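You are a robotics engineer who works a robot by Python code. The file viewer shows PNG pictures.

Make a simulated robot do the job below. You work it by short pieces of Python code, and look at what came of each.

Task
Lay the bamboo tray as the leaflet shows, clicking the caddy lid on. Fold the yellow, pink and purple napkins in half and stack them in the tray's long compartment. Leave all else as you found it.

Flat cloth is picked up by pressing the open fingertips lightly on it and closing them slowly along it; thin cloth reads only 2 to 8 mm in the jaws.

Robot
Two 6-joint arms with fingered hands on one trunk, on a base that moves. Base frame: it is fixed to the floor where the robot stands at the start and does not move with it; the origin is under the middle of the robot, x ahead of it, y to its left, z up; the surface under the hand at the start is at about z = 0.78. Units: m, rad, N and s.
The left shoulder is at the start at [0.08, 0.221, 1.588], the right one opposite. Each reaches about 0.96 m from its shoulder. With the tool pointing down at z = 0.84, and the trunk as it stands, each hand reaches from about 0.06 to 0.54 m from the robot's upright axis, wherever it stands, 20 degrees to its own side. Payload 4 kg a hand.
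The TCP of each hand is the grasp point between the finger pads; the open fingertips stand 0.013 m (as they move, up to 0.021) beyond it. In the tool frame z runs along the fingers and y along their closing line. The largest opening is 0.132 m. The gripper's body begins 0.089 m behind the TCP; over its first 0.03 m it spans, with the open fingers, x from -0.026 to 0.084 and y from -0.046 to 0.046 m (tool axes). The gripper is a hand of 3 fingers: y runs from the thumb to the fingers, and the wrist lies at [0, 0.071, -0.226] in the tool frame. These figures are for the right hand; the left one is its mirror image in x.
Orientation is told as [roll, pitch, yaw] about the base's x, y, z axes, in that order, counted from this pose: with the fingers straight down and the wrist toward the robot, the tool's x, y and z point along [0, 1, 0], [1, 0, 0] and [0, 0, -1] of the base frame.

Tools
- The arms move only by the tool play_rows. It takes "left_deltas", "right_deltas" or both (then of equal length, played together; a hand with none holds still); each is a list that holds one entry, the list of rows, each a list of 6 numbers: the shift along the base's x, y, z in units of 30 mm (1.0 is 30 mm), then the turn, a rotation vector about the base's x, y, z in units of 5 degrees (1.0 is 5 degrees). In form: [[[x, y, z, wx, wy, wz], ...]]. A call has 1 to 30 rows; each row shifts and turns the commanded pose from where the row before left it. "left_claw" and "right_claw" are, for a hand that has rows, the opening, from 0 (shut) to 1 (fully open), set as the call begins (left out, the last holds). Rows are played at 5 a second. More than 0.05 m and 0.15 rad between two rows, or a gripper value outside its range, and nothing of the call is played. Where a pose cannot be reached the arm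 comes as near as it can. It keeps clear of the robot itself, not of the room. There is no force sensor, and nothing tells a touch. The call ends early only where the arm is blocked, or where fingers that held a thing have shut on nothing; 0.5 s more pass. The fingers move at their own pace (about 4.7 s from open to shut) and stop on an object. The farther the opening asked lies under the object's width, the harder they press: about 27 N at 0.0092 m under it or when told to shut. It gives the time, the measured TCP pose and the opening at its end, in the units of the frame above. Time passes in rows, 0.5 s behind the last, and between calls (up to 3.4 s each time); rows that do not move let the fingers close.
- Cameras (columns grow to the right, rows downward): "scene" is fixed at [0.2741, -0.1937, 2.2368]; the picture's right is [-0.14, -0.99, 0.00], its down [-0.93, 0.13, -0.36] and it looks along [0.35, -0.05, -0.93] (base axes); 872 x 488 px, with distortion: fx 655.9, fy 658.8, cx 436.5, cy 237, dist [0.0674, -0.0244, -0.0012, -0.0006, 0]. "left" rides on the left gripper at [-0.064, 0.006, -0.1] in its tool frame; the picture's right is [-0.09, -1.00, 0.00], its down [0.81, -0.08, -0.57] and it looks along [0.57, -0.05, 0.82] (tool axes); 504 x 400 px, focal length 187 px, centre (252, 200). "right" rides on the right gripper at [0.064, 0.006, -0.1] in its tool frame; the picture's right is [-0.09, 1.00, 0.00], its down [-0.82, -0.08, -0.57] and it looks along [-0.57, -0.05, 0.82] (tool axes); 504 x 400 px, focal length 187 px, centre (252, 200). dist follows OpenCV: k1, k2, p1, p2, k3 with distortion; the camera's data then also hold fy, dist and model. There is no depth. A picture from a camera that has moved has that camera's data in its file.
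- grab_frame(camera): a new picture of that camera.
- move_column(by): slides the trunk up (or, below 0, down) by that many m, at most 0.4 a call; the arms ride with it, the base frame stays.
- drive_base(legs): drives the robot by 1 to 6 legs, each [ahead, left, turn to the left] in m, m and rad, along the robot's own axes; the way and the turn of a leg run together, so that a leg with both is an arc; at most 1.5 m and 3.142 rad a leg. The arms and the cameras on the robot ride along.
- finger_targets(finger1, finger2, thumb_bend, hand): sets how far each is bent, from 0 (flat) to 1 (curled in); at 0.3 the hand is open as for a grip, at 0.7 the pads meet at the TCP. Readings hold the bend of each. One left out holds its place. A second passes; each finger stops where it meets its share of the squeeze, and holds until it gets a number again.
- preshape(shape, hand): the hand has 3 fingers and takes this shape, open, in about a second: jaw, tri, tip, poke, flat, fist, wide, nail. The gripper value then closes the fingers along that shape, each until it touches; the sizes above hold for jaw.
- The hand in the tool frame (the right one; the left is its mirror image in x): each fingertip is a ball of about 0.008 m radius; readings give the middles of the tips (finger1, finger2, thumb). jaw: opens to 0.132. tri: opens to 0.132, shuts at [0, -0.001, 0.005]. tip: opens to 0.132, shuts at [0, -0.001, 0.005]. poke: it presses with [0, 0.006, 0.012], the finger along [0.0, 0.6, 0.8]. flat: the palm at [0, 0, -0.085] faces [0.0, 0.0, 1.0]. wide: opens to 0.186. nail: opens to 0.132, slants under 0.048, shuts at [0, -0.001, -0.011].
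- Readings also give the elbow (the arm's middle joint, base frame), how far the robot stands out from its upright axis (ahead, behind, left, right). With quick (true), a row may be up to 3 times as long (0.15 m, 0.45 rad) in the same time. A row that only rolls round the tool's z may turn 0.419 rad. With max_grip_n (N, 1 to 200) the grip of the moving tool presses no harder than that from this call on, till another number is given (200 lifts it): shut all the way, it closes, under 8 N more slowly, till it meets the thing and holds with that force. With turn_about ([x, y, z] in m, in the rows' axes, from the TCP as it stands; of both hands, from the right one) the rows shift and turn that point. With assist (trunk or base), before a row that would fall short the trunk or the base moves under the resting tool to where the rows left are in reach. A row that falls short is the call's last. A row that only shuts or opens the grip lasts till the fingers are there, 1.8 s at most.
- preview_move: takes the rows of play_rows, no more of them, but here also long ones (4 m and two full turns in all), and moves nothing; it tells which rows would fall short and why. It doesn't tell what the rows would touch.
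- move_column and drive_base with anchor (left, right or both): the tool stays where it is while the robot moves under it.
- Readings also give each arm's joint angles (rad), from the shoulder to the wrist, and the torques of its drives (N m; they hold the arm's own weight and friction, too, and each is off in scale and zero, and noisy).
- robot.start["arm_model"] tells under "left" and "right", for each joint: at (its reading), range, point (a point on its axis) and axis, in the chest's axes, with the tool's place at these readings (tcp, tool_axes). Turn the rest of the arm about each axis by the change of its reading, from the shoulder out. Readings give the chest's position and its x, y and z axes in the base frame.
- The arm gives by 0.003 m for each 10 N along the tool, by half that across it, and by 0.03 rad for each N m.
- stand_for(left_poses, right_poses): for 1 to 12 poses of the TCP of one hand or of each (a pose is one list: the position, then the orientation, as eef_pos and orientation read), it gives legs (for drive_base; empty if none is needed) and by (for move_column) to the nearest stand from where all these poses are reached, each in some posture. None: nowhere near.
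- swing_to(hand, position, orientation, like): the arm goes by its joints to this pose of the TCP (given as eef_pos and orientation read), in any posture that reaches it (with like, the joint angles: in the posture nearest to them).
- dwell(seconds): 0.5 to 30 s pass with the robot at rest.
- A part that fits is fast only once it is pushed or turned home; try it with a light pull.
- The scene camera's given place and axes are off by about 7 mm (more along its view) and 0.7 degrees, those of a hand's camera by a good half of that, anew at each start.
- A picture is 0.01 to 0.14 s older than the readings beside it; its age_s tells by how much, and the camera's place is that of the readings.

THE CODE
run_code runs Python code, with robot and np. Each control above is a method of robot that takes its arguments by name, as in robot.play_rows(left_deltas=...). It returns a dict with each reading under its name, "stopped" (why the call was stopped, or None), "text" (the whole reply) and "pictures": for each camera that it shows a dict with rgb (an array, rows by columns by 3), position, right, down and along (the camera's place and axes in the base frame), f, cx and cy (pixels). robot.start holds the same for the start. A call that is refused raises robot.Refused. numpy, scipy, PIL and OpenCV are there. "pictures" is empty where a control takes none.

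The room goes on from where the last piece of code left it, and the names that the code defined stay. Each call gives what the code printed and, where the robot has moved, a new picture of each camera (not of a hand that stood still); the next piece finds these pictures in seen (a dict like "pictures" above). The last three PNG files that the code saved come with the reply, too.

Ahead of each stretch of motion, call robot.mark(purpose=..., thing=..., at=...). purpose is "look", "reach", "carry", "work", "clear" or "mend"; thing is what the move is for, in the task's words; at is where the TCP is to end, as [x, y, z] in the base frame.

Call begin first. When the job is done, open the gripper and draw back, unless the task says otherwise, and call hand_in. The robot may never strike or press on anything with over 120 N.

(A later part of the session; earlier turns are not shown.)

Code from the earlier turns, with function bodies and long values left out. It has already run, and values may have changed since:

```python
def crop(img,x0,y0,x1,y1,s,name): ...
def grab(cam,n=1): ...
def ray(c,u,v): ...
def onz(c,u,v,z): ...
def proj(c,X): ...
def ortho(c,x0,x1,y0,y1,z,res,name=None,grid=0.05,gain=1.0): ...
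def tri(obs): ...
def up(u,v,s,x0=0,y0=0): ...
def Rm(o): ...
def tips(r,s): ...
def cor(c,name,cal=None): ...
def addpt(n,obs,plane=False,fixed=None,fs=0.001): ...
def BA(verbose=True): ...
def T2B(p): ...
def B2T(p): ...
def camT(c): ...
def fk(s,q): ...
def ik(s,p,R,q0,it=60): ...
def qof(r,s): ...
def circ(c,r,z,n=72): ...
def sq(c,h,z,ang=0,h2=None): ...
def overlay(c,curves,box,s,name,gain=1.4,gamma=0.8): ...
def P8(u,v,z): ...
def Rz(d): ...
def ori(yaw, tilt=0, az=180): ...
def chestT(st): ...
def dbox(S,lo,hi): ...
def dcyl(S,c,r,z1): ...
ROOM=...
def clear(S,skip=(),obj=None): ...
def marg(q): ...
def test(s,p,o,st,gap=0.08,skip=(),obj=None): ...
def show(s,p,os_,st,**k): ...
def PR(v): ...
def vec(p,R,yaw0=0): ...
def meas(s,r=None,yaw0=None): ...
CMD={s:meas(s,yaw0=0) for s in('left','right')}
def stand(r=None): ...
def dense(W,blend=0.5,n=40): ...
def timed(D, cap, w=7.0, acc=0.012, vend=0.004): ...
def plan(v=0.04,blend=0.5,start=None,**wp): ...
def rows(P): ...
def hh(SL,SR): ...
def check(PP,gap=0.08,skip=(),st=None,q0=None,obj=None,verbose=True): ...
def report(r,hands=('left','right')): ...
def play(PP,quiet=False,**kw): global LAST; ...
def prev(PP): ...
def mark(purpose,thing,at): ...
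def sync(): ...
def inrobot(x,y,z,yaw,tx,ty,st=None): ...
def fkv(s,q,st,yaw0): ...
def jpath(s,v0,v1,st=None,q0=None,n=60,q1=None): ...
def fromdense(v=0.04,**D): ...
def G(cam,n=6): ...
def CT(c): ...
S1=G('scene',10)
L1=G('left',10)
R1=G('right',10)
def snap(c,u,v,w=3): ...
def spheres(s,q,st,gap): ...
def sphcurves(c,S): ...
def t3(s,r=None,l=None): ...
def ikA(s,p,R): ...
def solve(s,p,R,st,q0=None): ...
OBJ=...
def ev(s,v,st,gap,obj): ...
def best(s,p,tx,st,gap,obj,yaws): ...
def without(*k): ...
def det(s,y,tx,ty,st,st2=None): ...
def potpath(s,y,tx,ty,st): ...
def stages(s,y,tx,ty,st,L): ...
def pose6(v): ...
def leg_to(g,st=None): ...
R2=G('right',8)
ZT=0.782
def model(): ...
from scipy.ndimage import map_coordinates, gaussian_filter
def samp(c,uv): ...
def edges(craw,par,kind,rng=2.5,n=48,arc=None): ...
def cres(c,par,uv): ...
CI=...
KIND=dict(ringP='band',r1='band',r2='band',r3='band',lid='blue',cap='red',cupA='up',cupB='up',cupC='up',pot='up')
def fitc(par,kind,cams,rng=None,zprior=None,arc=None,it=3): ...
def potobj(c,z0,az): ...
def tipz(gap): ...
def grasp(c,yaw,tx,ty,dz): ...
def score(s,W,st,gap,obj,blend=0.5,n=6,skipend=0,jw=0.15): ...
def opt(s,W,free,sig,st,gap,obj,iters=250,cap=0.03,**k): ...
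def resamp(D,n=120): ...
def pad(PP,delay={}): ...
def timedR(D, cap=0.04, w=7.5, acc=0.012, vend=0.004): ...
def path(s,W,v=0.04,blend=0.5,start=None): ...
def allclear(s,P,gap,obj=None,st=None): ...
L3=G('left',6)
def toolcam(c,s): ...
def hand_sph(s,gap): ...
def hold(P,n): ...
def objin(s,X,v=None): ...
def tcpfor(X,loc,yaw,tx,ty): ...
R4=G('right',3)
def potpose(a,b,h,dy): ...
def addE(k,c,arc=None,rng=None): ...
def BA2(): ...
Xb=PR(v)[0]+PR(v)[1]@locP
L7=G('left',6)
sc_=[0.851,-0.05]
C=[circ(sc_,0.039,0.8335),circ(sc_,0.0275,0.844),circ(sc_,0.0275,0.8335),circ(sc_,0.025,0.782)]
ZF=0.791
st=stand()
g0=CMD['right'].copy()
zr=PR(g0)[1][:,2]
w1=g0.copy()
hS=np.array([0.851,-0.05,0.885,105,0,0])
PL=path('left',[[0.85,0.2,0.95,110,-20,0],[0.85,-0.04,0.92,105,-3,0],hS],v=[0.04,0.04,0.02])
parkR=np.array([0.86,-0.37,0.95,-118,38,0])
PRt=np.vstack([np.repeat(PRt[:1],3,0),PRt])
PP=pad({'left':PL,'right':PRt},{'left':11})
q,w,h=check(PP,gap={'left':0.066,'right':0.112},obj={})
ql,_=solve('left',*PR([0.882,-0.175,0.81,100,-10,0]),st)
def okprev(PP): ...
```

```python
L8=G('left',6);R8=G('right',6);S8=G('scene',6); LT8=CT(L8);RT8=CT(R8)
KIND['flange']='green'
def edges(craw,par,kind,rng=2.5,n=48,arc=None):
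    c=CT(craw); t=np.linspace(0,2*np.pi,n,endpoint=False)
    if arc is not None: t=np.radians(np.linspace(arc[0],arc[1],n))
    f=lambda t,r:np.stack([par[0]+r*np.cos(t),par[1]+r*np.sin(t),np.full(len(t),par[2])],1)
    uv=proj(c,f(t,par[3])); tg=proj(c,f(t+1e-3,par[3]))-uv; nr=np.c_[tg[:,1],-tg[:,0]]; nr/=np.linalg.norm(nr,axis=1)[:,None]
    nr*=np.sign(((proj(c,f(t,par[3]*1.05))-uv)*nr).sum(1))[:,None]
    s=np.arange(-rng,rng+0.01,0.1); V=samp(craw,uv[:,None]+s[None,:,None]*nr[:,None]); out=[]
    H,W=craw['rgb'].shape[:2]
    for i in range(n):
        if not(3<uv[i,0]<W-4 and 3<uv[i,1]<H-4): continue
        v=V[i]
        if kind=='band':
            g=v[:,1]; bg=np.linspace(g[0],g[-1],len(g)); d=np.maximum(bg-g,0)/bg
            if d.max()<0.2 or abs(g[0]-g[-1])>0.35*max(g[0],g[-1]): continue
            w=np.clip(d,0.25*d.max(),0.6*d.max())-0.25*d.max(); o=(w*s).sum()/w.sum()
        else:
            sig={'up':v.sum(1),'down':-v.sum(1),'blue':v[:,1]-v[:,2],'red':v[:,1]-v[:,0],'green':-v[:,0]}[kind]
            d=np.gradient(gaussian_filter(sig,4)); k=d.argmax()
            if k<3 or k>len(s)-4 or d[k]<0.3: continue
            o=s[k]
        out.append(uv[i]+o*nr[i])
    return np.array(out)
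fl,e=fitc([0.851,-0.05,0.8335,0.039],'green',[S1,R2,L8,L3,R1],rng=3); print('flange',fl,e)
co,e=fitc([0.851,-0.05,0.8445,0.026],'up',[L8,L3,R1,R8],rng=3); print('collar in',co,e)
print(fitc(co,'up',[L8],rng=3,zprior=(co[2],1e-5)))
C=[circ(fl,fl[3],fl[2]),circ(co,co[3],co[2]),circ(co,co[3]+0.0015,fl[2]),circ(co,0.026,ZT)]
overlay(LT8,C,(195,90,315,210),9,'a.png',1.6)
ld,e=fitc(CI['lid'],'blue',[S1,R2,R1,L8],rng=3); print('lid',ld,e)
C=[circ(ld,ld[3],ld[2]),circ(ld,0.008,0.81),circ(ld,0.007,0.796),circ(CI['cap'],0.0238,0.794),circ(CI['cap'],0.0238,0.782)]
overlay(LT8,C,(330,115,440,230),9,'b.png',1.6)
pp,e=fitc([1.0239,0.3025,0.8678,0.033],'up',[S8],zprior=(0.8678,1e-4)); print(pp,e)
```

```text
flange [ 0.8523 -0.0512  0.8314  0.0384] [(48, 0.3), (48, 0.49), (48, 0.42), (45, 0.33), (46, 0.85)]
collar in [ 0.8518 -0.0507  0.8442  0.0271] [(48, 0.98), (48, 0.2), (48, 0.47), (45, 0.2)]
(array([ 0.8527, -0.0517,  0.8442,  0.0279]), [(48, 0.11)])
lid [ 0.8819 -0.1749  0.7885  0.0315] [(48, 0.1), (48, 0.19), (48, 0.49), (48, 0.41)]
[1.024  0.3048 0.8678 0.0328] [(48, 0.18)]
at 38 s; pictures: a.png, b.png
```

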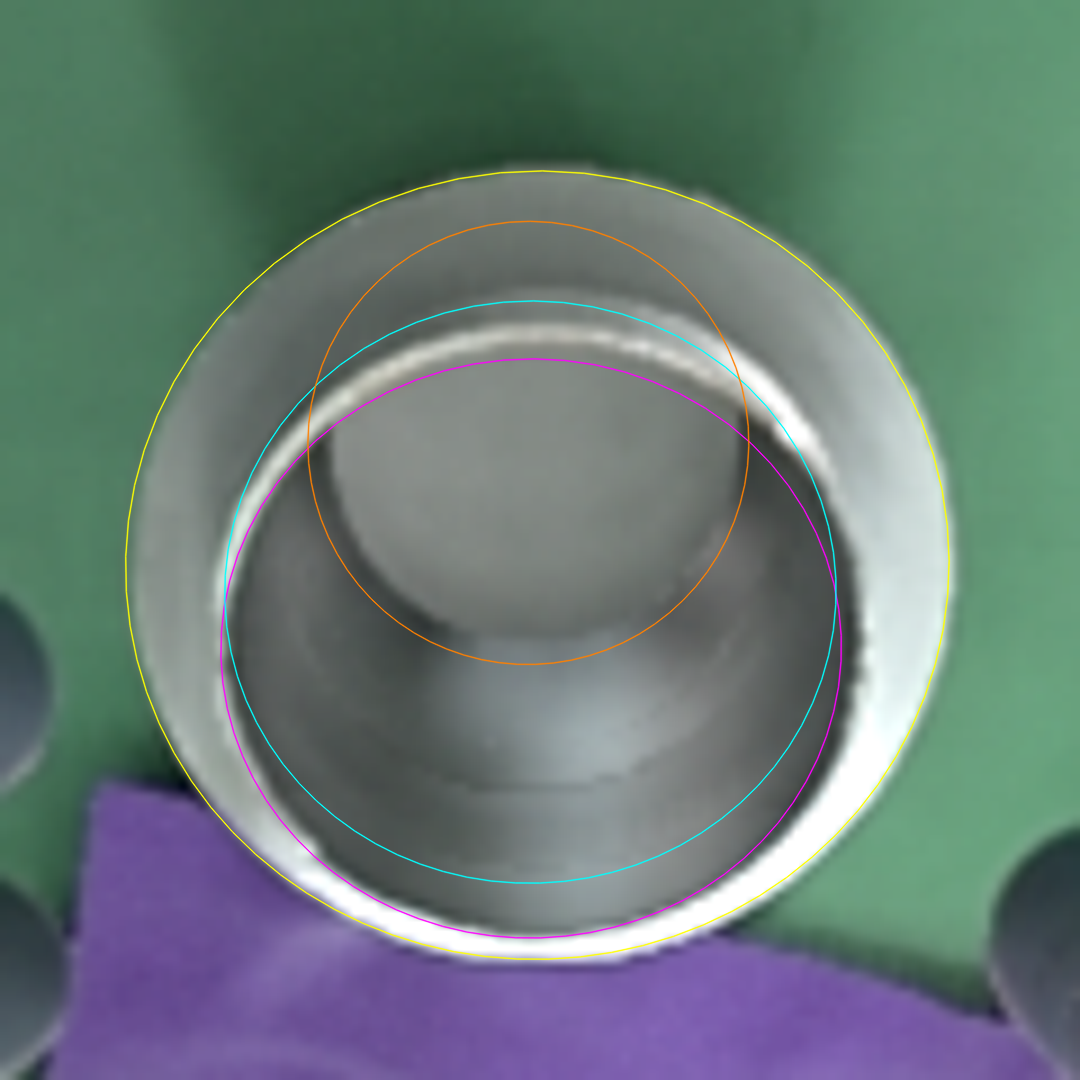

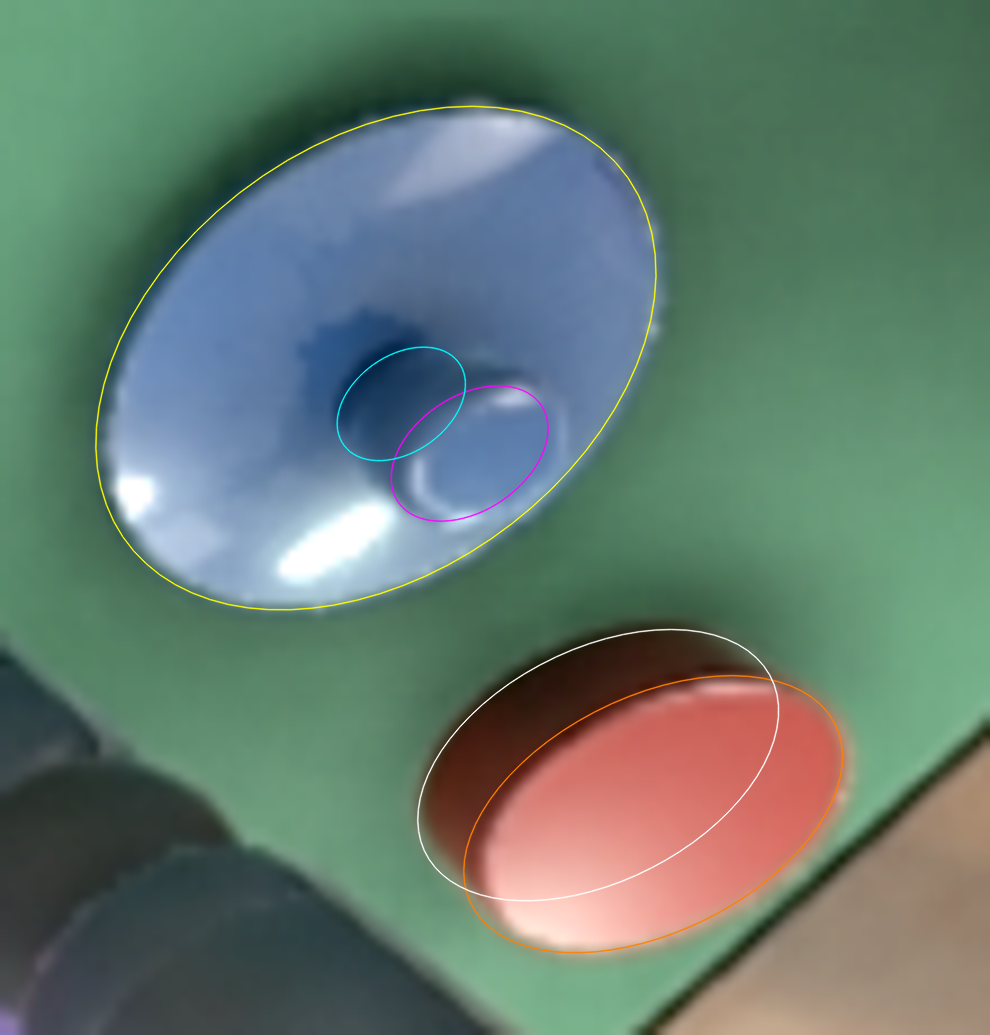

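```python
gS=np.array([0.8528,-0.0512,0.8468,105,0,0])
mark('reach','strainer',gS)
r=play({'left':path('left',[gS+[0,0,0.018,0,0,0],gS],v=[0.012,0.007])},left_claw=0.525)
r=play({'left':hold(CMD['left'][None],3)},left_claw=0.0,max_grip_n=10); print(r['left_fingertips'])
```

```text
left T [  0.8525  -0.0516   0.8464 105.1126  -0.1146  -0.1146] d [-0.0003 -0.0004 -0.0004  0.1126 -0.1146 -0.1146] gap 0.0696 q [-0.77  0.2   1.65  0.35 -1.24  2.59]
t 39.4 stopped None stand [ 0.43   0.108 -0.025  1.375]
left T [  0.8521  -0.0522   0.8457 105.1126  -0.1146  -0.1146] d [-0.0007 -0.001  -0.0011  0.1126 -0.1146 -0.1146] gap 0.0548 q [-0.77  0.2   1.65  0.35 -1.24  2.59]
t 40.9 stopped None stand [ 0.43   0.108 -0.025  1.375]
[[-0.0118, 0.0363, 0.0053], [0.0118, 0.0362, 0.0048], [-0.0005, -0.035, 0.0033]]
at 41 s; pictures: scene, left
```

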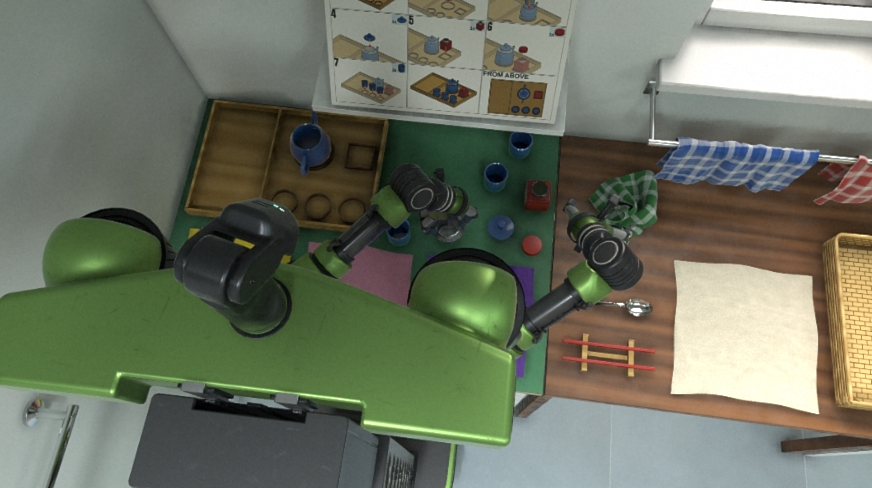

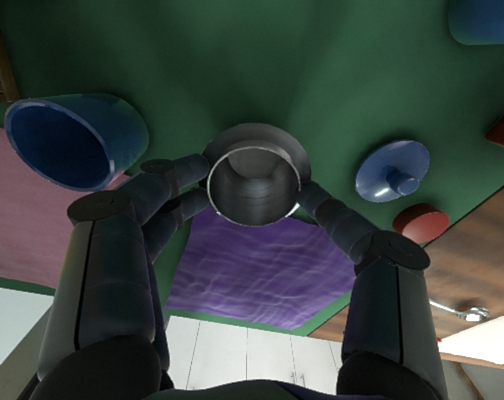

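```python
L9=G('left',3)
co2,e=fitc([0.8527,-0.0515,0.8435,0.028],'up',[L9],rng=3,zprior=(0.8435,1e-5)); print(co2,e)
locS=objin('left',[0.8527,-0.0513,ZT]); print(locS)
potc=np.array([1.024,0.3035])
hS2=tcpfor([*potc,0.868+0.012],locS,100,0,0)
PL=path('left',[[0.853,-0.048,0.925,105,0,0],[0.865,0.2,0.945,103,0,0],[0.93,0.30,0.948,100,0,0],hS2],v=[0.025,0.04,0.04,0.025],blend=[0.3,0.5,0.5])
allclear('left',PL,0.055,without('strainer','collar')); q,w,h=check({'left':PL},gap=0.055,obj={})
if w['left']['err']<0.001 and w['left']['clear'][0]>0.025:
    mark('carry','strainer',hS2-[0,0,0.06,0,0,0]); r=play({'left':PL})
```

```text
[ 0.8523 -0.0528  0.8435  0.0281] [(48, 0.2)]
[-0.0006  0.0006  0.0637]
left rows 18 jmarg 0.06 {'shelf': 0.033, 'cupA': 0.038, 'back': 0.038}
left rows 18 err 0.0001 marg 0.06 dq 0.11 clear 0.033 ('shelf', 11) q [ 0.09  0.41  1.64  0.74 -1.88  1.95]
hand-hand 0.187
left T [  1.0236   0.3028   0.9432 100.1278   0.1146   0.2292] d [ 0.0001  0.     -0.0005  0.1278  0.1146  0.2292] gap 0.0548 q [ 0.09  0.4   1.65  0.74 -1.88  1.96]
t 45.0 stopped None stand [ 0.43   0.109 -0.025  1.375]
at 45 s; pictures: scene, left
```

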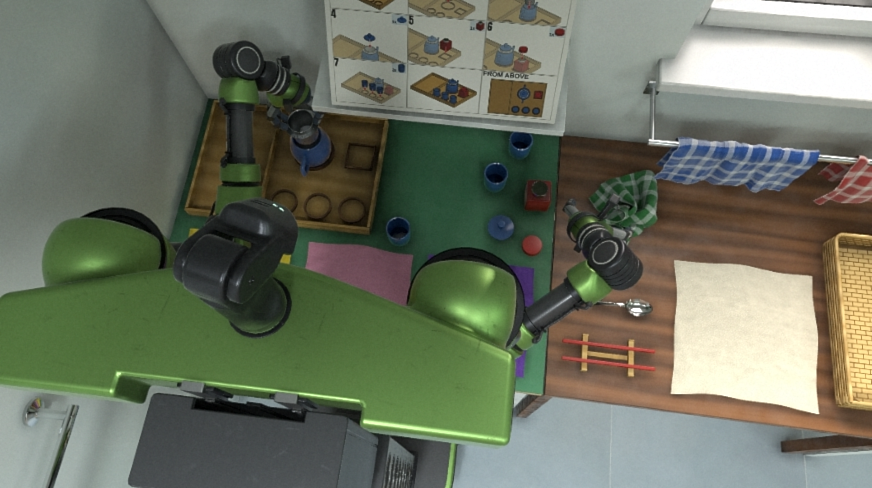

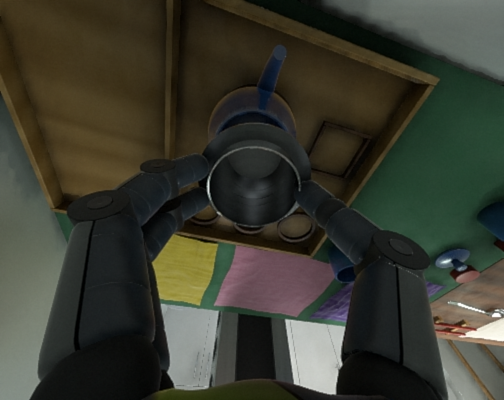

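```python
L10=G('left',6);S10=G('scene',6)
v=meas('left'); Xs=PR(v)[0]+PR(v)[1]@locS; print(Xs)
print(fitc([Xs[0],Xs[1],Xs[2]+0.0615,0.028],'up',[L10],rng=3,zprior=(Xs[2]+0.0615,1e-5)))
C=[circ(potc,0.033,0.8678),circ(potc,0.0365,0.8678),circ(potc,0.047,0.825),circ(Xs,0.0385,Xs[2]+0.0495),circ(Xs,0.026,Xs[2])]
overlay(CT(L10),C,(185,35,335,235),6,'a.png',2.6)
overlay(CT(S10),C,(275,95,345,180),12,'b.png',1.8)
```

```text
[1.024  0.3032 0.8795]
(array([1.0236, 0.302 , 0.941 , 0.0282]), [(48, 0.31)])
at 45 s; pictures: a.png, b.png
```

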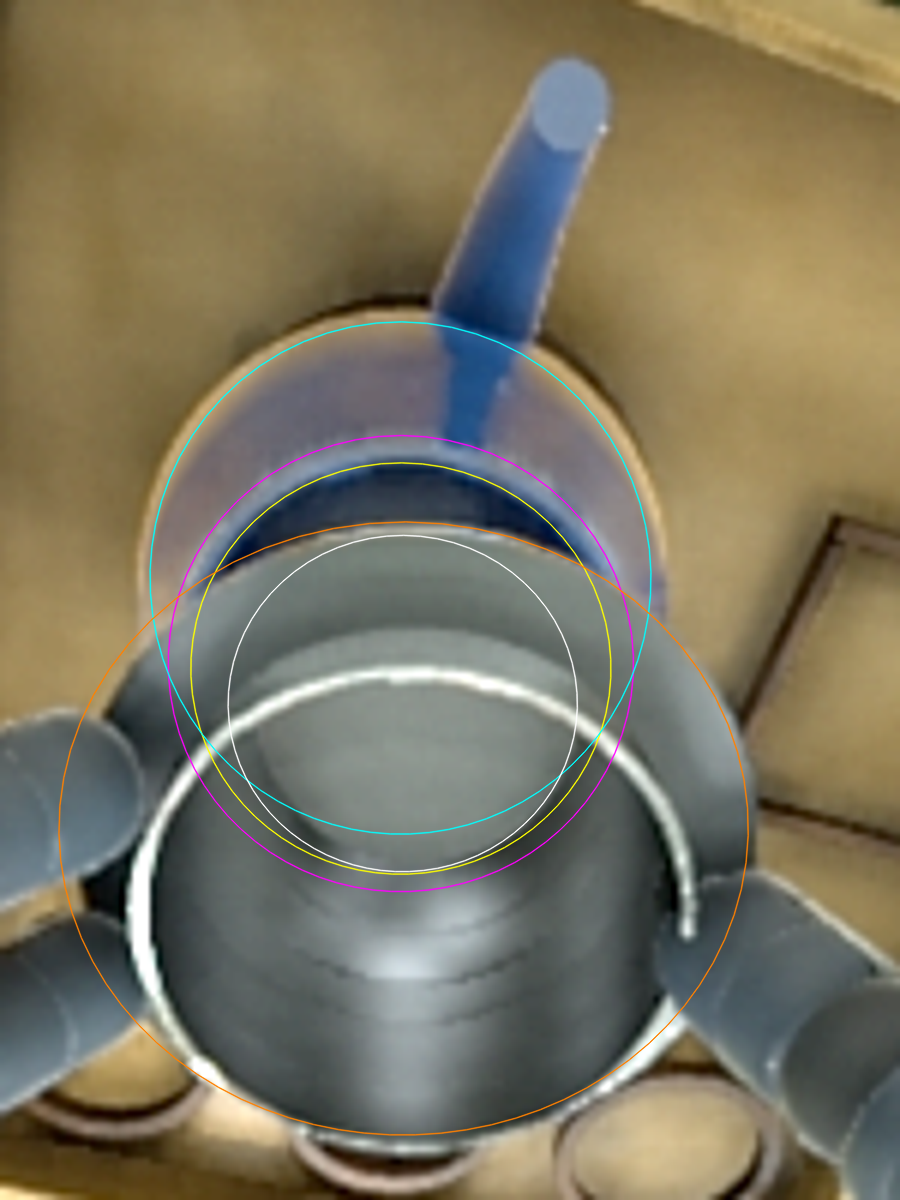

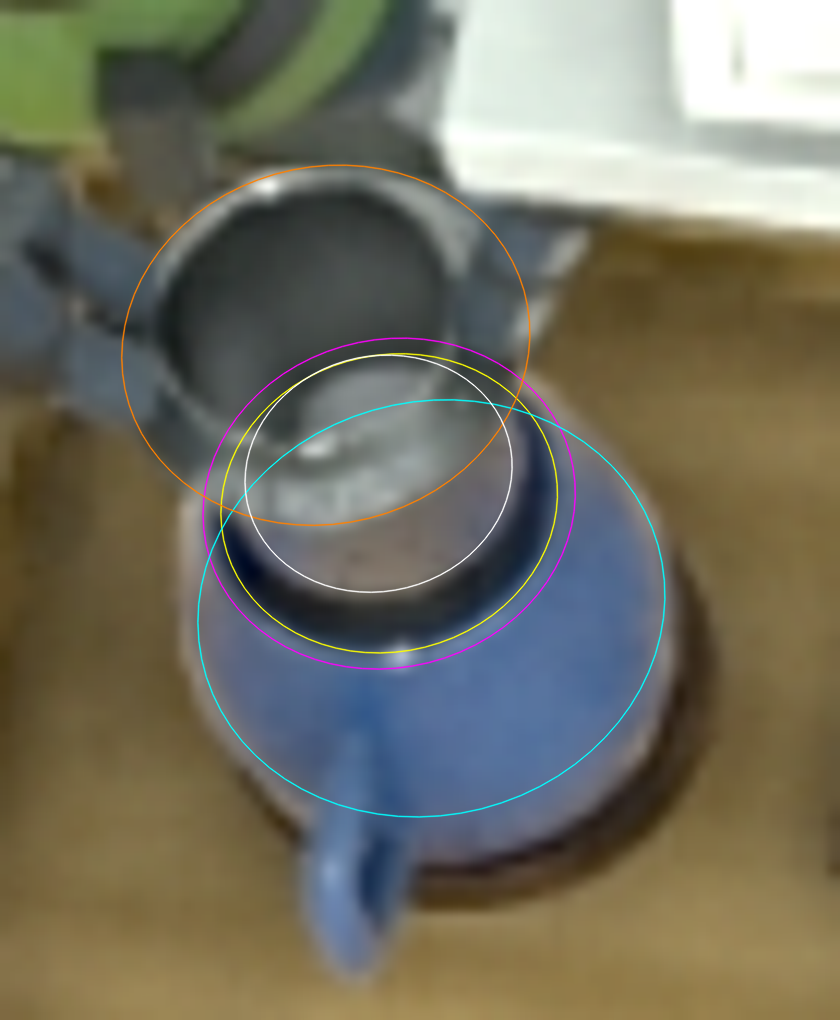

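```python
pS=CMD['left'].copy(); pS[1]+=0.001; pS[2]=0.8825
r=play({'left':path('left',[pS+[0,0,0.02,0,0,0],pS],v=[0.014,0.006])}); print(r['left_joint torques'],r['left_fingertips'])
```

```text
left T [  1.023    0.3036   0.8847 100.0135  -0.1146   0.1146] d [-0.0004 -0.0002  0.0022  0.0135 -0.1146  0.1146] gap 0.0548 q [ 0.09  0.36  1.54  0.71 -1.76  1.85]
t 46.9 stopped None stand [ 0.43   0.108 -0.025  1.375]
[-0.26, 12.9, 0.64, 7.18, 0.33, 0.14, 0.15] [[-0.0118, 0.0363, 0.0053], [0.0123, 0.0371, 0.0049], [-0.0005, -0.035, 0.0033]]
at 47 s; pictures: scene, left
```

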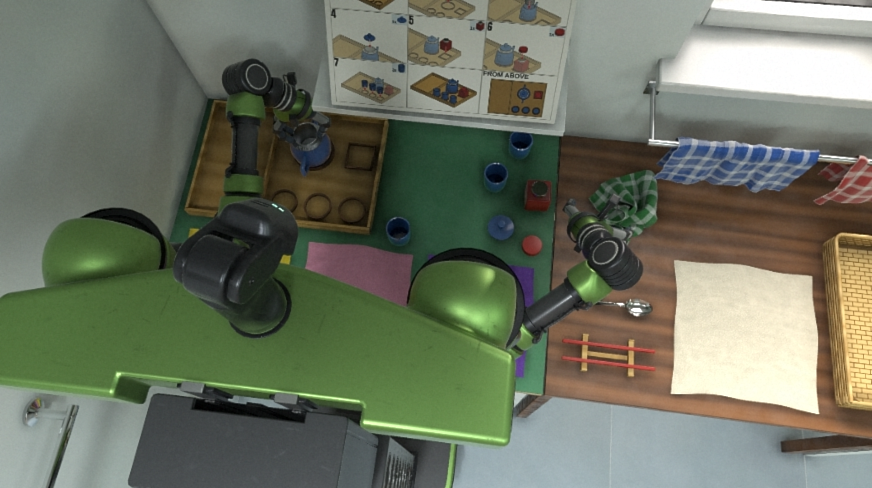

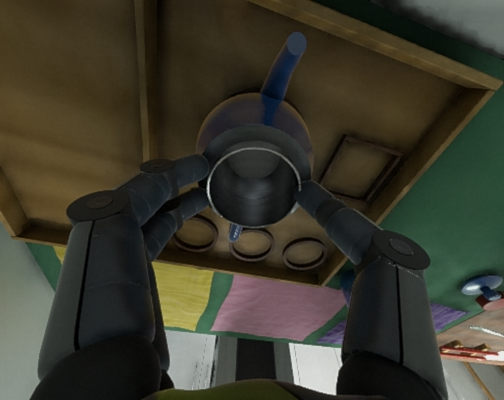

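```python
L11=G('left',3); col,e=fitc([1.0235,0.3035,0.8828,0.028],'up',[L11],rng=3,zprior=(0.8828,1e-5)); print(col,e)
OBJ.pop('strainer');OBJ.pop('collar'); OBJ['strainer']=(col[:2],0.0385,0.872); OBJ['collar']=(col[:2],0.029,0.883)
g0=CMD['left'].copy(); g1=g0+[0,0,0.003,0,0,0]
hL=np.array([0.882,-0.175,0.845,100,0,0])
PL=path('left',[g1+[0,0,0.035,0,0,0],[0.90,0.29,0.92,103,-5,0],[0.86,0.1,0.90,103,-4,0],[0.877,-0.16,0.875,100,0,0],hL],v=[0.02,0.04,0.045,0.045,0.02],start=g1)
PL=np.vstack([g0,g1,g1,PL]); allclear('left',PL,0.068); q,w,h=check({'left':PL},gap={'left':0.068,'right':0.112},obj={})
if w['left']['err']<0.001 and w['left']['clear'][0]>0.022:
    mark('reach','teapot lid',hL); r=play({'left':PL},left_claw=0.52)
```

```text
[1.0225 0.3028 0.8828 0.0282] [(48, 0.3)]
left rows 22 jmarg 0.16 {'strainer': -0.002, 'pot3': 0.002, 'collar': 0.005, 'pot2': 0.014, 'lid': 0.024, 'pot': 0.028, 'caddy': 0.031, 'shelf': 0.032, 'back': 0.038, 'cupA': 0.041, 'handle': 0.045, 'cap': 0.048, 'top': 0.05}
left rows 22 err 0.0001 marg 0.16 dq 0.14 clear 0.032 ('shelf', 18) q [-0.88  0.53  1.15  0.37 -1.08  2.55]
hand-hand 0.078
left T [  0.8812  -0.1756   0.8441 100.0706  -0.1146  -0.1146] d [-0.0008 -0.0006 -0.0009  0.0706 -0.1146 -0.1146] gap 0.0688 q [-0.88  0.52  1.16  0.36 -1.08  2.56]
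t 51.7 stopped None stand [ 0.43   0.108 -0.025  1.375]
at 52 s; pictures: scene, left
```

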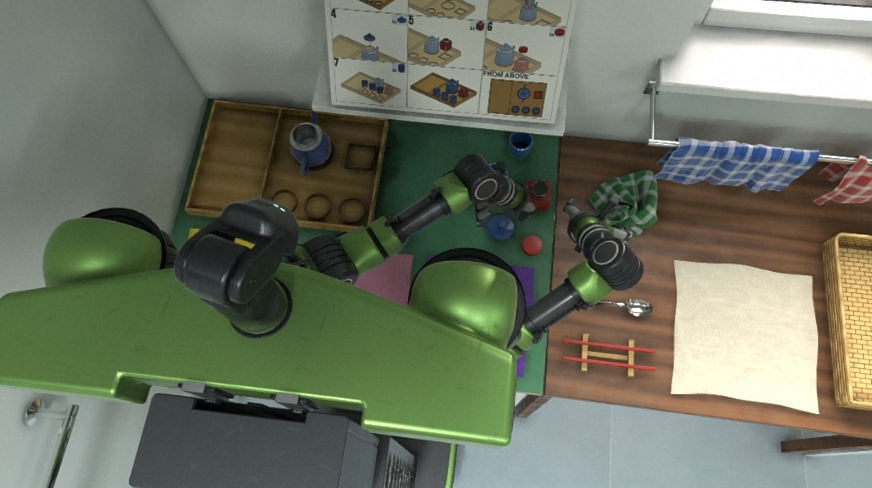

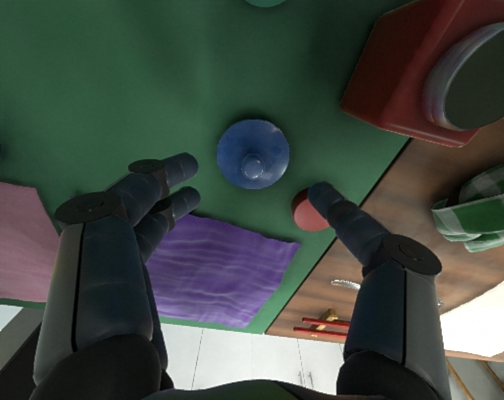

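```python
L12=G('left',6); LT12=CT(L12)
ld,e=fitc(ld,'blue',[R2,L8,L12],rng=3); print('lid',ld,e,fitc(ld,'blue',[L12],rng=3,zprior=(ld[2],1e-5)))
print('knob top',tri([(LT12,252.3,166.5),(LT8,*up(488,462,9,330,115)),(CT(R2),*up(860,806,5,130,30))]))
overlay(LT12,[circ(ld,ld[3],ld[2]),circ(ld,0.0075,0.8115),circ(ld,0.007,0.796)],(205,110,305,200),10,'a.png',2)
overlay(LT12,[],(330,0,504,160),7,'b.png',2.2)
overlay(RT8,[],(95,135,215,215),10,'c.png',2.0)
```

```text
lid [ 0.8821 -0.1756  0.7884  0.0314] [(48, 0.4), (48, 0.25), (48, 0.1)] (array([ 0.8821, -0.1757,  0.7884,  0.0313]), [(48, 0.1)])
knob top (array([ 0.8822, -0.1752,  0.8103]), [array([-0.1,  2.1]), array([-1.5, -0.8]), array([ 0.6, -0.8])])
at 52 s; pictures: a.png, b.png, c.png
```

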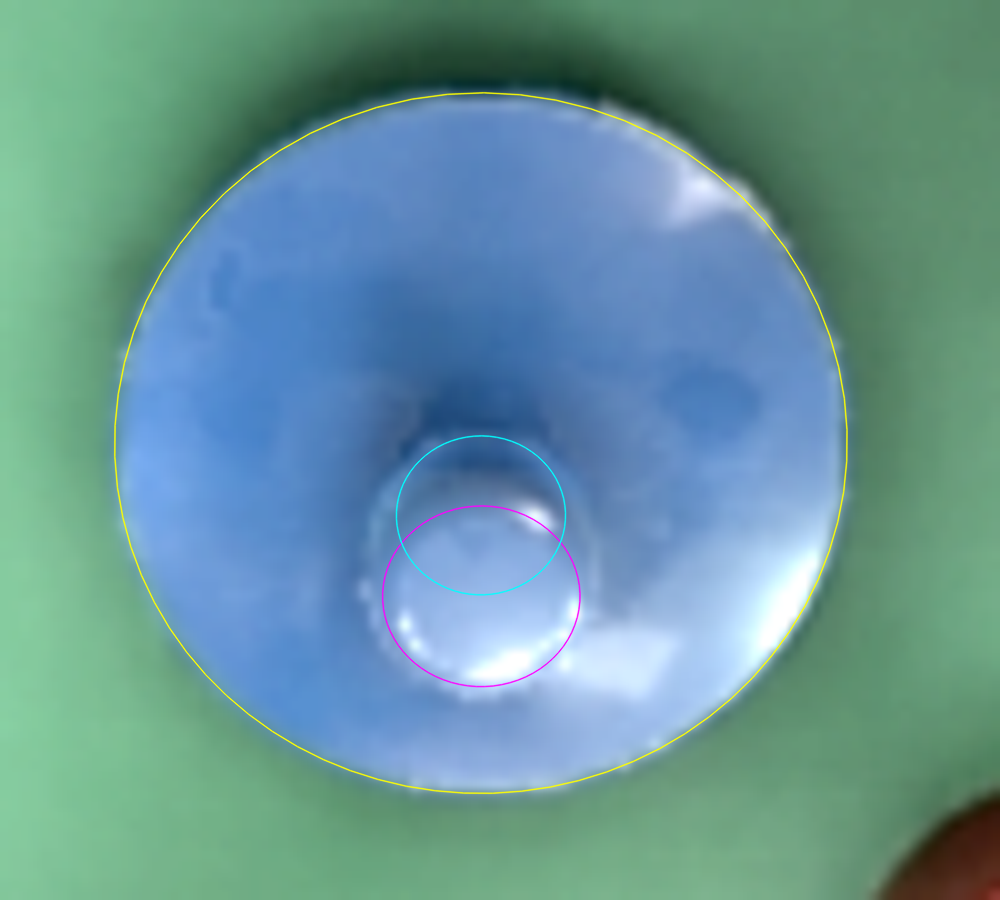

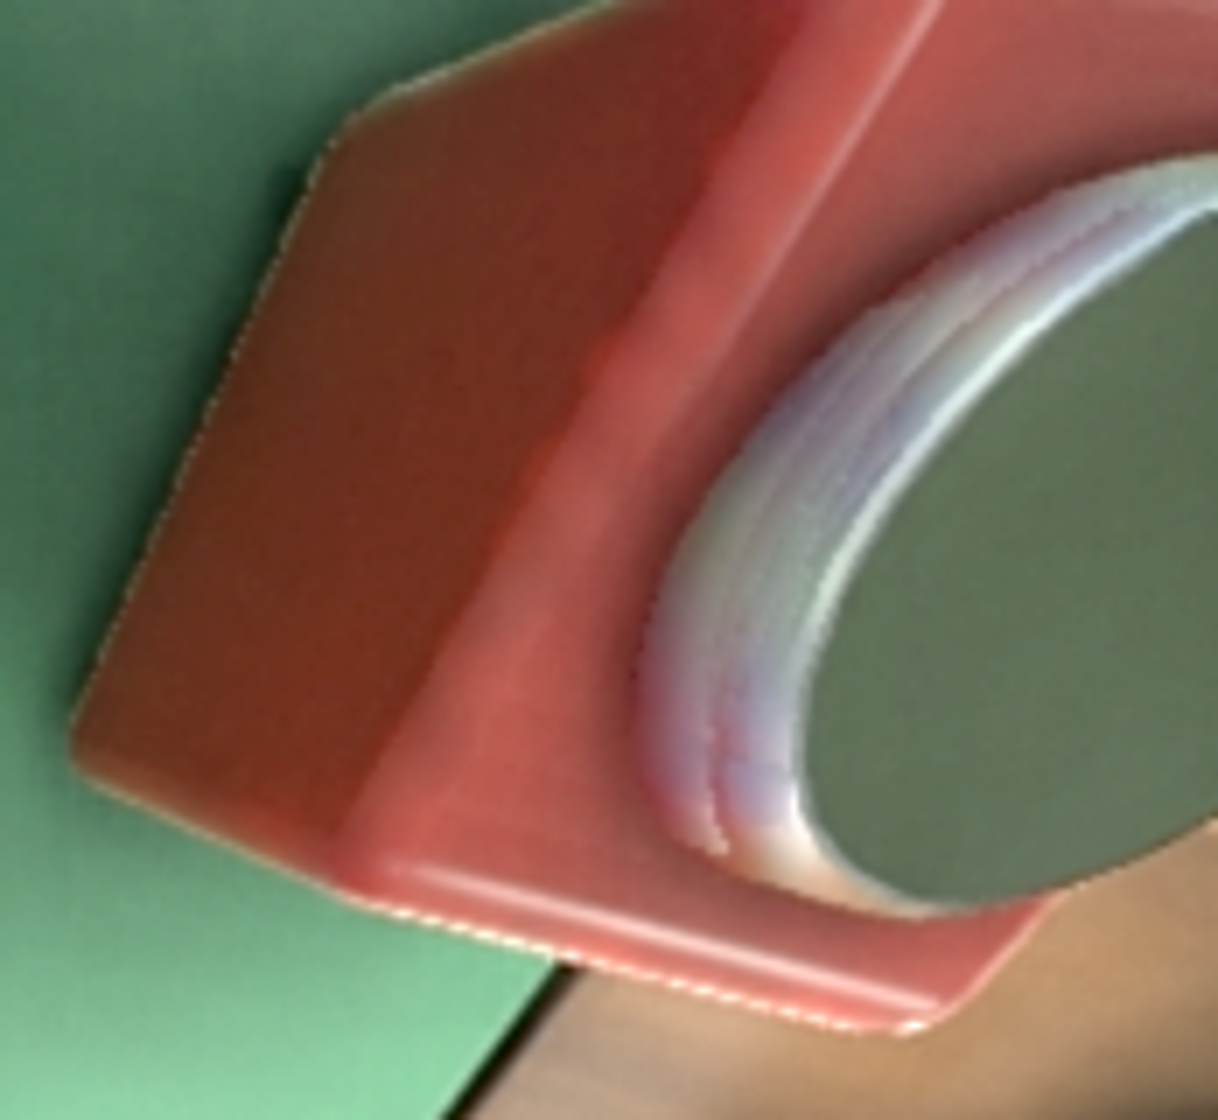

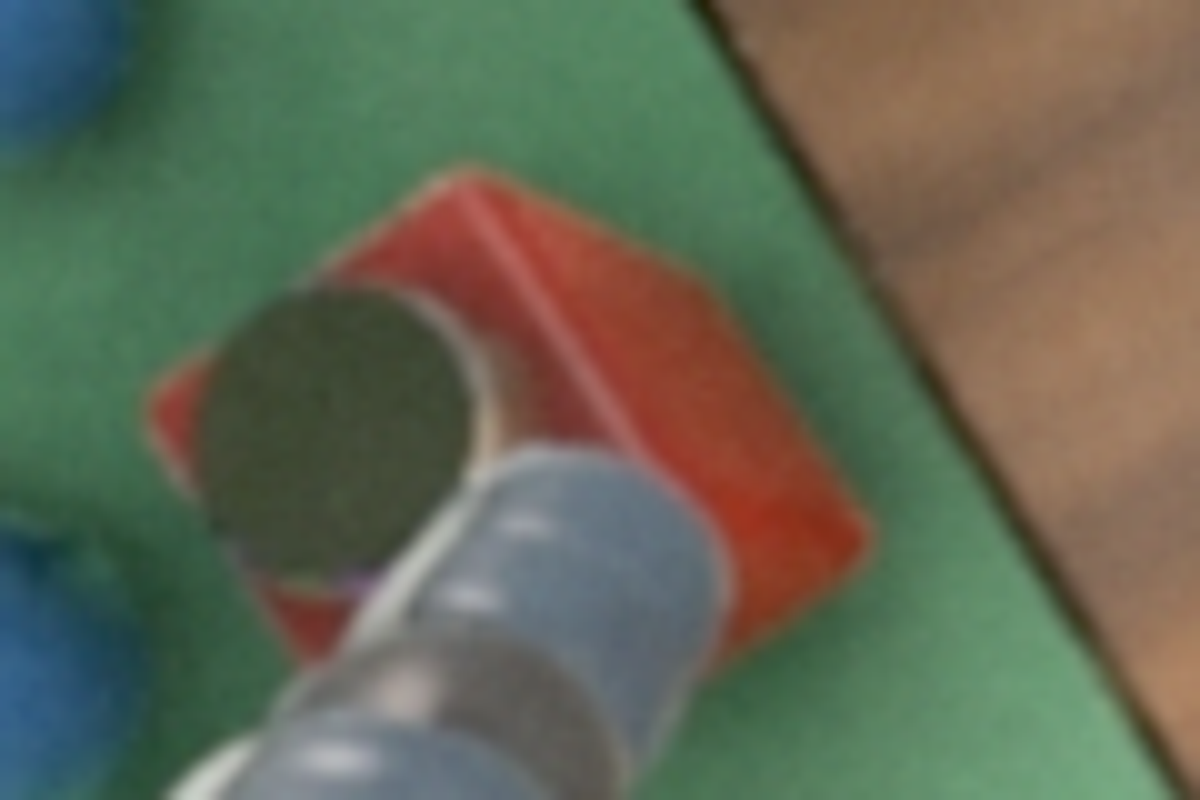

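```python
gL=tcpfor([0.8824,-0.1753,0.8045],np.array([0,0.0022,0.0045]),100,0,0)+[0,0,0.0005,0,0,0]; print(gL)
mark('reach','teapot lid',gL)
r=play({'left':path('left',[gL],v=0.009)},left_claw=0.26)
r=play({'left':hold(CMD['left'][None],4)},left_claw=0.0,max_grip_n=10); print(r['left_fingertips'],r['left_bend'])
```

```text
[  0.8828  -0.1775   0.8095 100.       0.       0.    ]
left T [  0.8821  -0.1779   0.8082 100.0707  -0.1719   0.    ] d [-0.0007 -0.0004 -0.0013  0.0707 -0.1719  0.    ] gap 0.0328 q [-0.88  0.53  1.04  0.39 -0.97  2.51]
t 53.4 stopped None stand [ 0.43   0.108 -0.025  1.375]
left T [  0.8818  -0.1779   0.8085 100.0705  -0.1719  -0.1146] d [-0.001  -0.0004 -0.001   0.0705 -0.1719 -0.1146] gap 0.0092 q [-0.88  0.53  1.04  0.39 -0.98  2.51]
t 55.6 stopped None stand [ 0.43   0.108 -0.025  1.375]
[[-0.0119, 0.0124, 0.005], [0.0118, 0.012, 0.0052], [-0.0005, -0.0127, 0.0032]] [0.67, 0.68, 0.67]
at 56 s; pictures: scene, left
```

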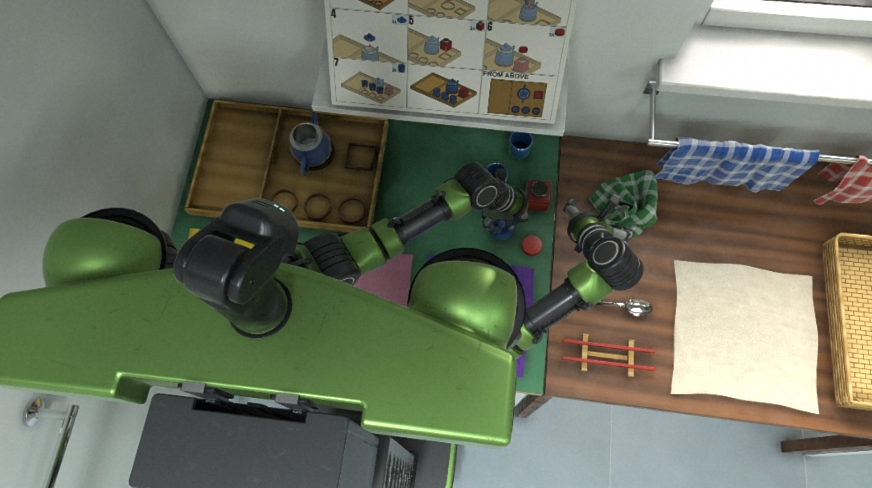

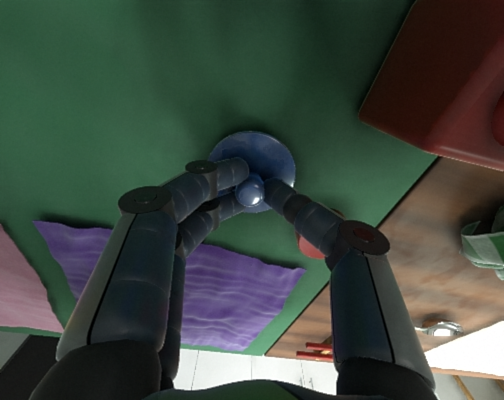

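```python
L13=G('left',4); LT13=CT(L13)
print(fitc(ld,'blue',[L13],rng=3,zprior=(ld[2],1e-5),arc=(-100,80)))
print([onz(LT12,*up(u,v,7,330,0),ZT)[:2] for u,v in[(72,740),(200,430),(325,150)]],[onz(RT8,*up(u,v,10,95,135),ZT)[:2] for u,v in[(875,530),(705,275),(720,675)]])
print([onz(LT13,u,v,ZT)[:2] for u,v in[(359,115),(410,8)]])
nk,e=fitc([0.9626,-0.2536,0.852,0.0175],'up',[L12,R8,R2,S1],rng=3); print(nk,e)
cad=[0.9625,-0.2535]; ca=2.0
C=[sq(cad,0.027,ZT,ca),sq(cad,0.027,0.838,ca),circ(cad,0.02,0.841),circ(nk,nk[3],nk[2])]
overlay(LT12,C,(330,0,504,160),6,'a.png',2.2); overlay(RT8,C,(95,135,215,215),9,'b.png',2.0); overlay(CT(S1),C,(515,170,560,220),18,'c.png',1.5)
```

```text
(array([ 0.8819, -0.1764,  0.7884,  0.0316]), [(45, 0.16)])
[array([ 0.9384, -0.2294]), array([ 0.9661, -0.2271]), array([ 0.9867, -0.2262])] [array([ 0.9411, -0.2825]), array([ 0.9909, -0.2802]), array([ 0.9349, -0.2497])]
[array([ 0.9382, -0.2301]), array([ 0.9856, -0.2262])]
[ 0.9637 -0.2538  0.8524  0.0175] [(25, 0.76), (48, 0.23), (44, 0.97), (48, 0.48)]
at 56 s; pictures: a.png, b.png, c.png
```

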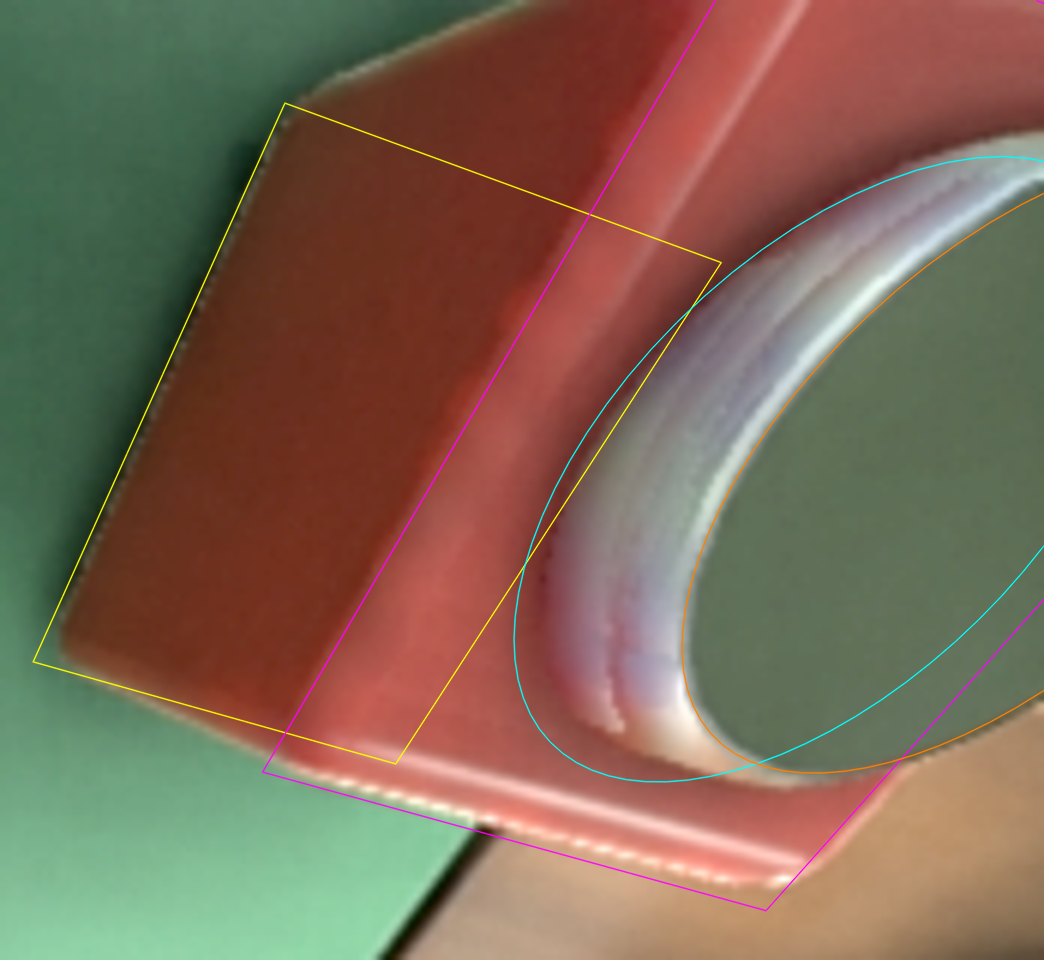

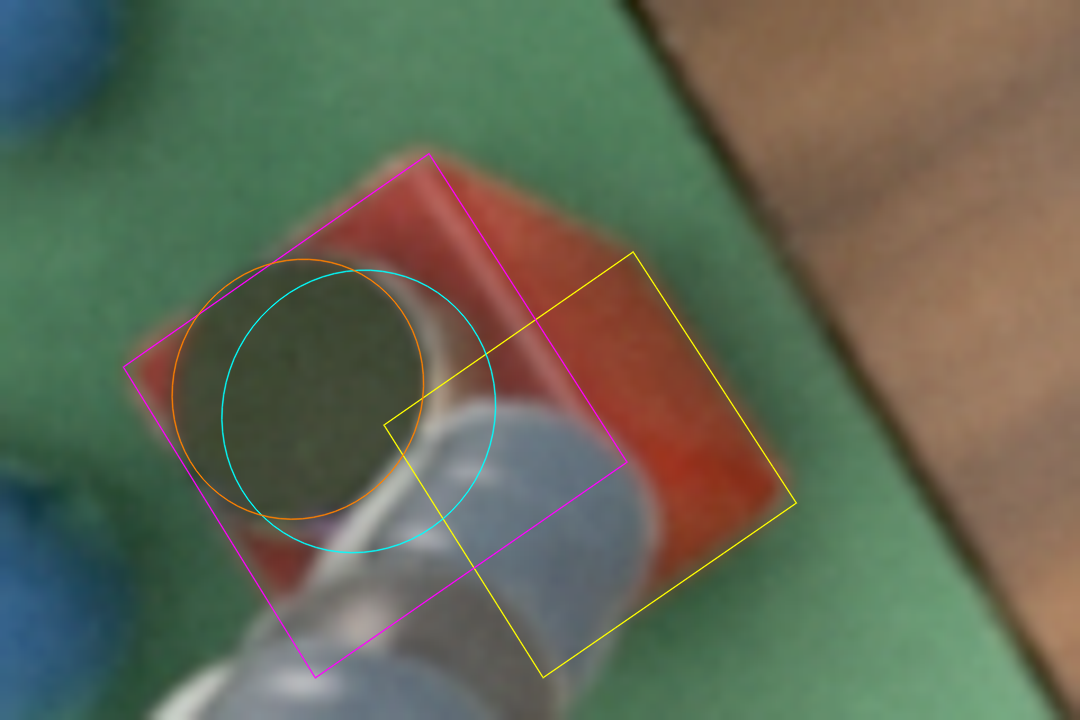

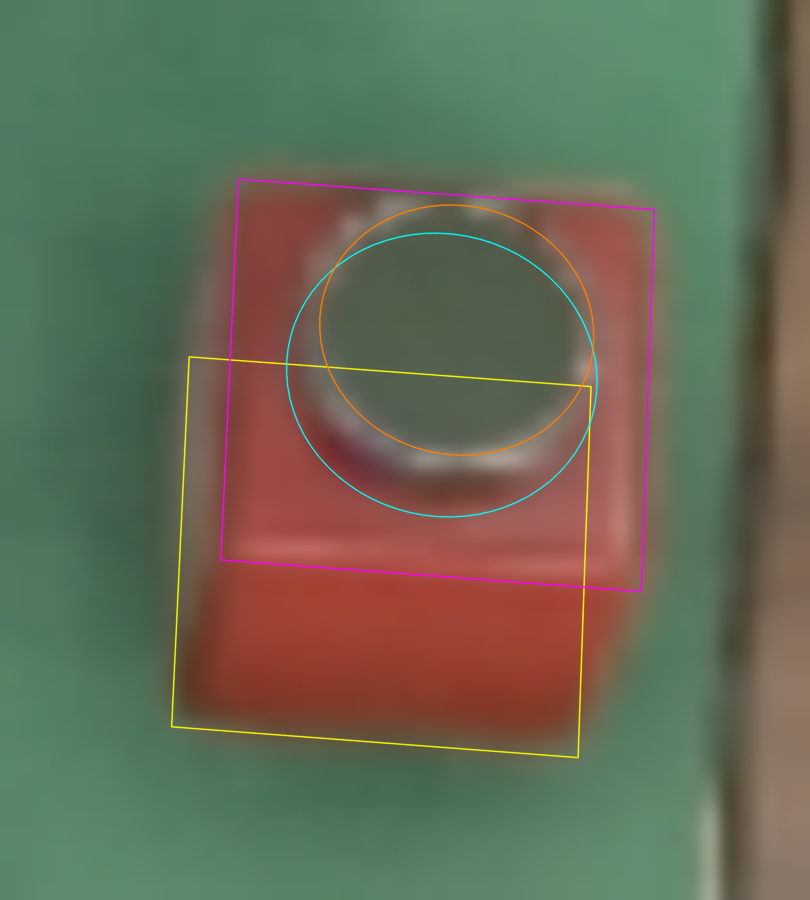

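```python
locL=objin('left',[0.8819,-0.1762,ZT]); print(locL)
colc=np.array([1.0226,0.3029])
hL2=tcpfor([*colc,0.8828+0.012],locL,100,0,0)
PL=path('left',[[0.878,-0.17,0.875,100,0,0],[0.86,0.1,0.905,103,0,0],[0.90,0.29,0.93,103,0,0],hL2],v=[0.025,0.04,0.04,0.025],blend=[0.4,0.5,0.5])
allclear('left',PL,0.01,without('lid'))
cad=np.array([0.9637,-0.2542]); OBJ['caddy']=(cad,0.03,0.842); OBJ['neck']=(cad,0.02,0.853)
for tx in(34,38,42):
    gC=grasp([*cad,0.824],-87,tx,0,0.0045); hC=grasp([*cad,0.824],-87,tx,0,0.07); print(tx,ev('right',gC,st,0.075,without('caddy','lid')),ev('right',hC,st,0.075,without('caddy','lid')))
gC=grasp([*cad,0.824],-87,38,0,0.0045); hC=grasp([*cad,0.824],-90,38,0,0.065)
PRt=path('right',[hC],v=0.025); allclear('right',PRt,0.08,without('lid'))
PP=pad({'left':PL,'right':PRt},{'right':8}); q,w,h=check(PP,gap={'left':0.01,'right':0.1},obj={})
if max(x['err'] for x in w.values())<0.001 and w['left']['clear'][0]>0.022 and h>0.03 and okprev(PP):
    mark('carry','teapot lid',hL2-[0,0,0.018,0,0,0]); r=play(PP,right_claw=0.57)
```

```text
[-0.0003  0.0016  0.0265]
left rows 21 jmarg 0.12 {'top': 0.014, 'collar': 0.025, 'shelf': 0.029, 'caddy': 0.029, 'strainer': 0.036, 'back': 0.039, 'cap': 0.039, 'pot3': 0.04, 'cupA': 0.05}
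34 (np.float64(0.01814256925047043), array([ 0.5882,  0.044 ,  1.673 ,  0.8918, -1.7052,  0.8424]), (np.float64(0.01814256925047043), 'neck')) (np.float64(0.02308380925409941), array([ 0.6474, -0.0143,  1.898 ,  0.9257, -1.8532,  0.9403]), (np.float64(0.03759313343009988), 'neck'))
38 (np.float64(0.01815497537487051), array([ 0.6082,  0.0158,  1.6778,  0.9282, -1.6678,  0.7709]), (np.float64(0.01815497537487051), 'neck')) (np.float64(0.028783875723180617), array([ 0.6775, -0.0534,  1.9042,  0.9571, -1.8152,  0.8593]), (np.float64(0.03787566413110671), 'neck'))
42 (np.float64(0.018167764464770215), array([ 0.6281, -0.0099,  1.6765,  0.9675, -1.6323,  0.6956]), (np.float64(0.018167764464770215), 'neck')) (np.float64(0.03415932213354943), array([ 0.7079, -0.0895,  1.9025,  0.9916, -1.7794,  0.7738]), (np.float64(0.03827688927815358), 'neck'))
right rows 8 jmarg 0.26 {'caddy': 0.035, 'neck': 0.036}
left rows 21 err 0.0002 marg 0.12 dq 0.13 clear 0.029 ('shelf', 5) q [ 0.08  0.39  1.61  0.72 -1.83  1.92]
right rows 21 err 0.0001 marg 0.26 dq 0.05 clear 0.060 ('towel', 11) q [ 0.65 -0.08  1.92  0.94 -1.75  0.89]
hand-hand 0.083
left T [  1.0217   0.301    0.9198 100.1851   0.1719   0.1146] d [-0.0009 -0.0003 -0.0015  0.1851  0.1719  0.1146] gap 0.0084 q [ 0.09  0.38  1.61  0.73 -1.83  1.92]
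right T [  0.9234  -0.2546   0.8753 -89.8432  37.9869  -0.2469] d [-0.0002 -0.0004  0.0001  0.1568 -0.0131 -0.2469] gap 0.0752 q [ 0.66 -0.08  1.92  0.94 -1.75  0.89]
t 60.4 stopped None stand [ 0.43   0.109 -0.025  1.375]
at 60 s; pictures: scene, right, left
```

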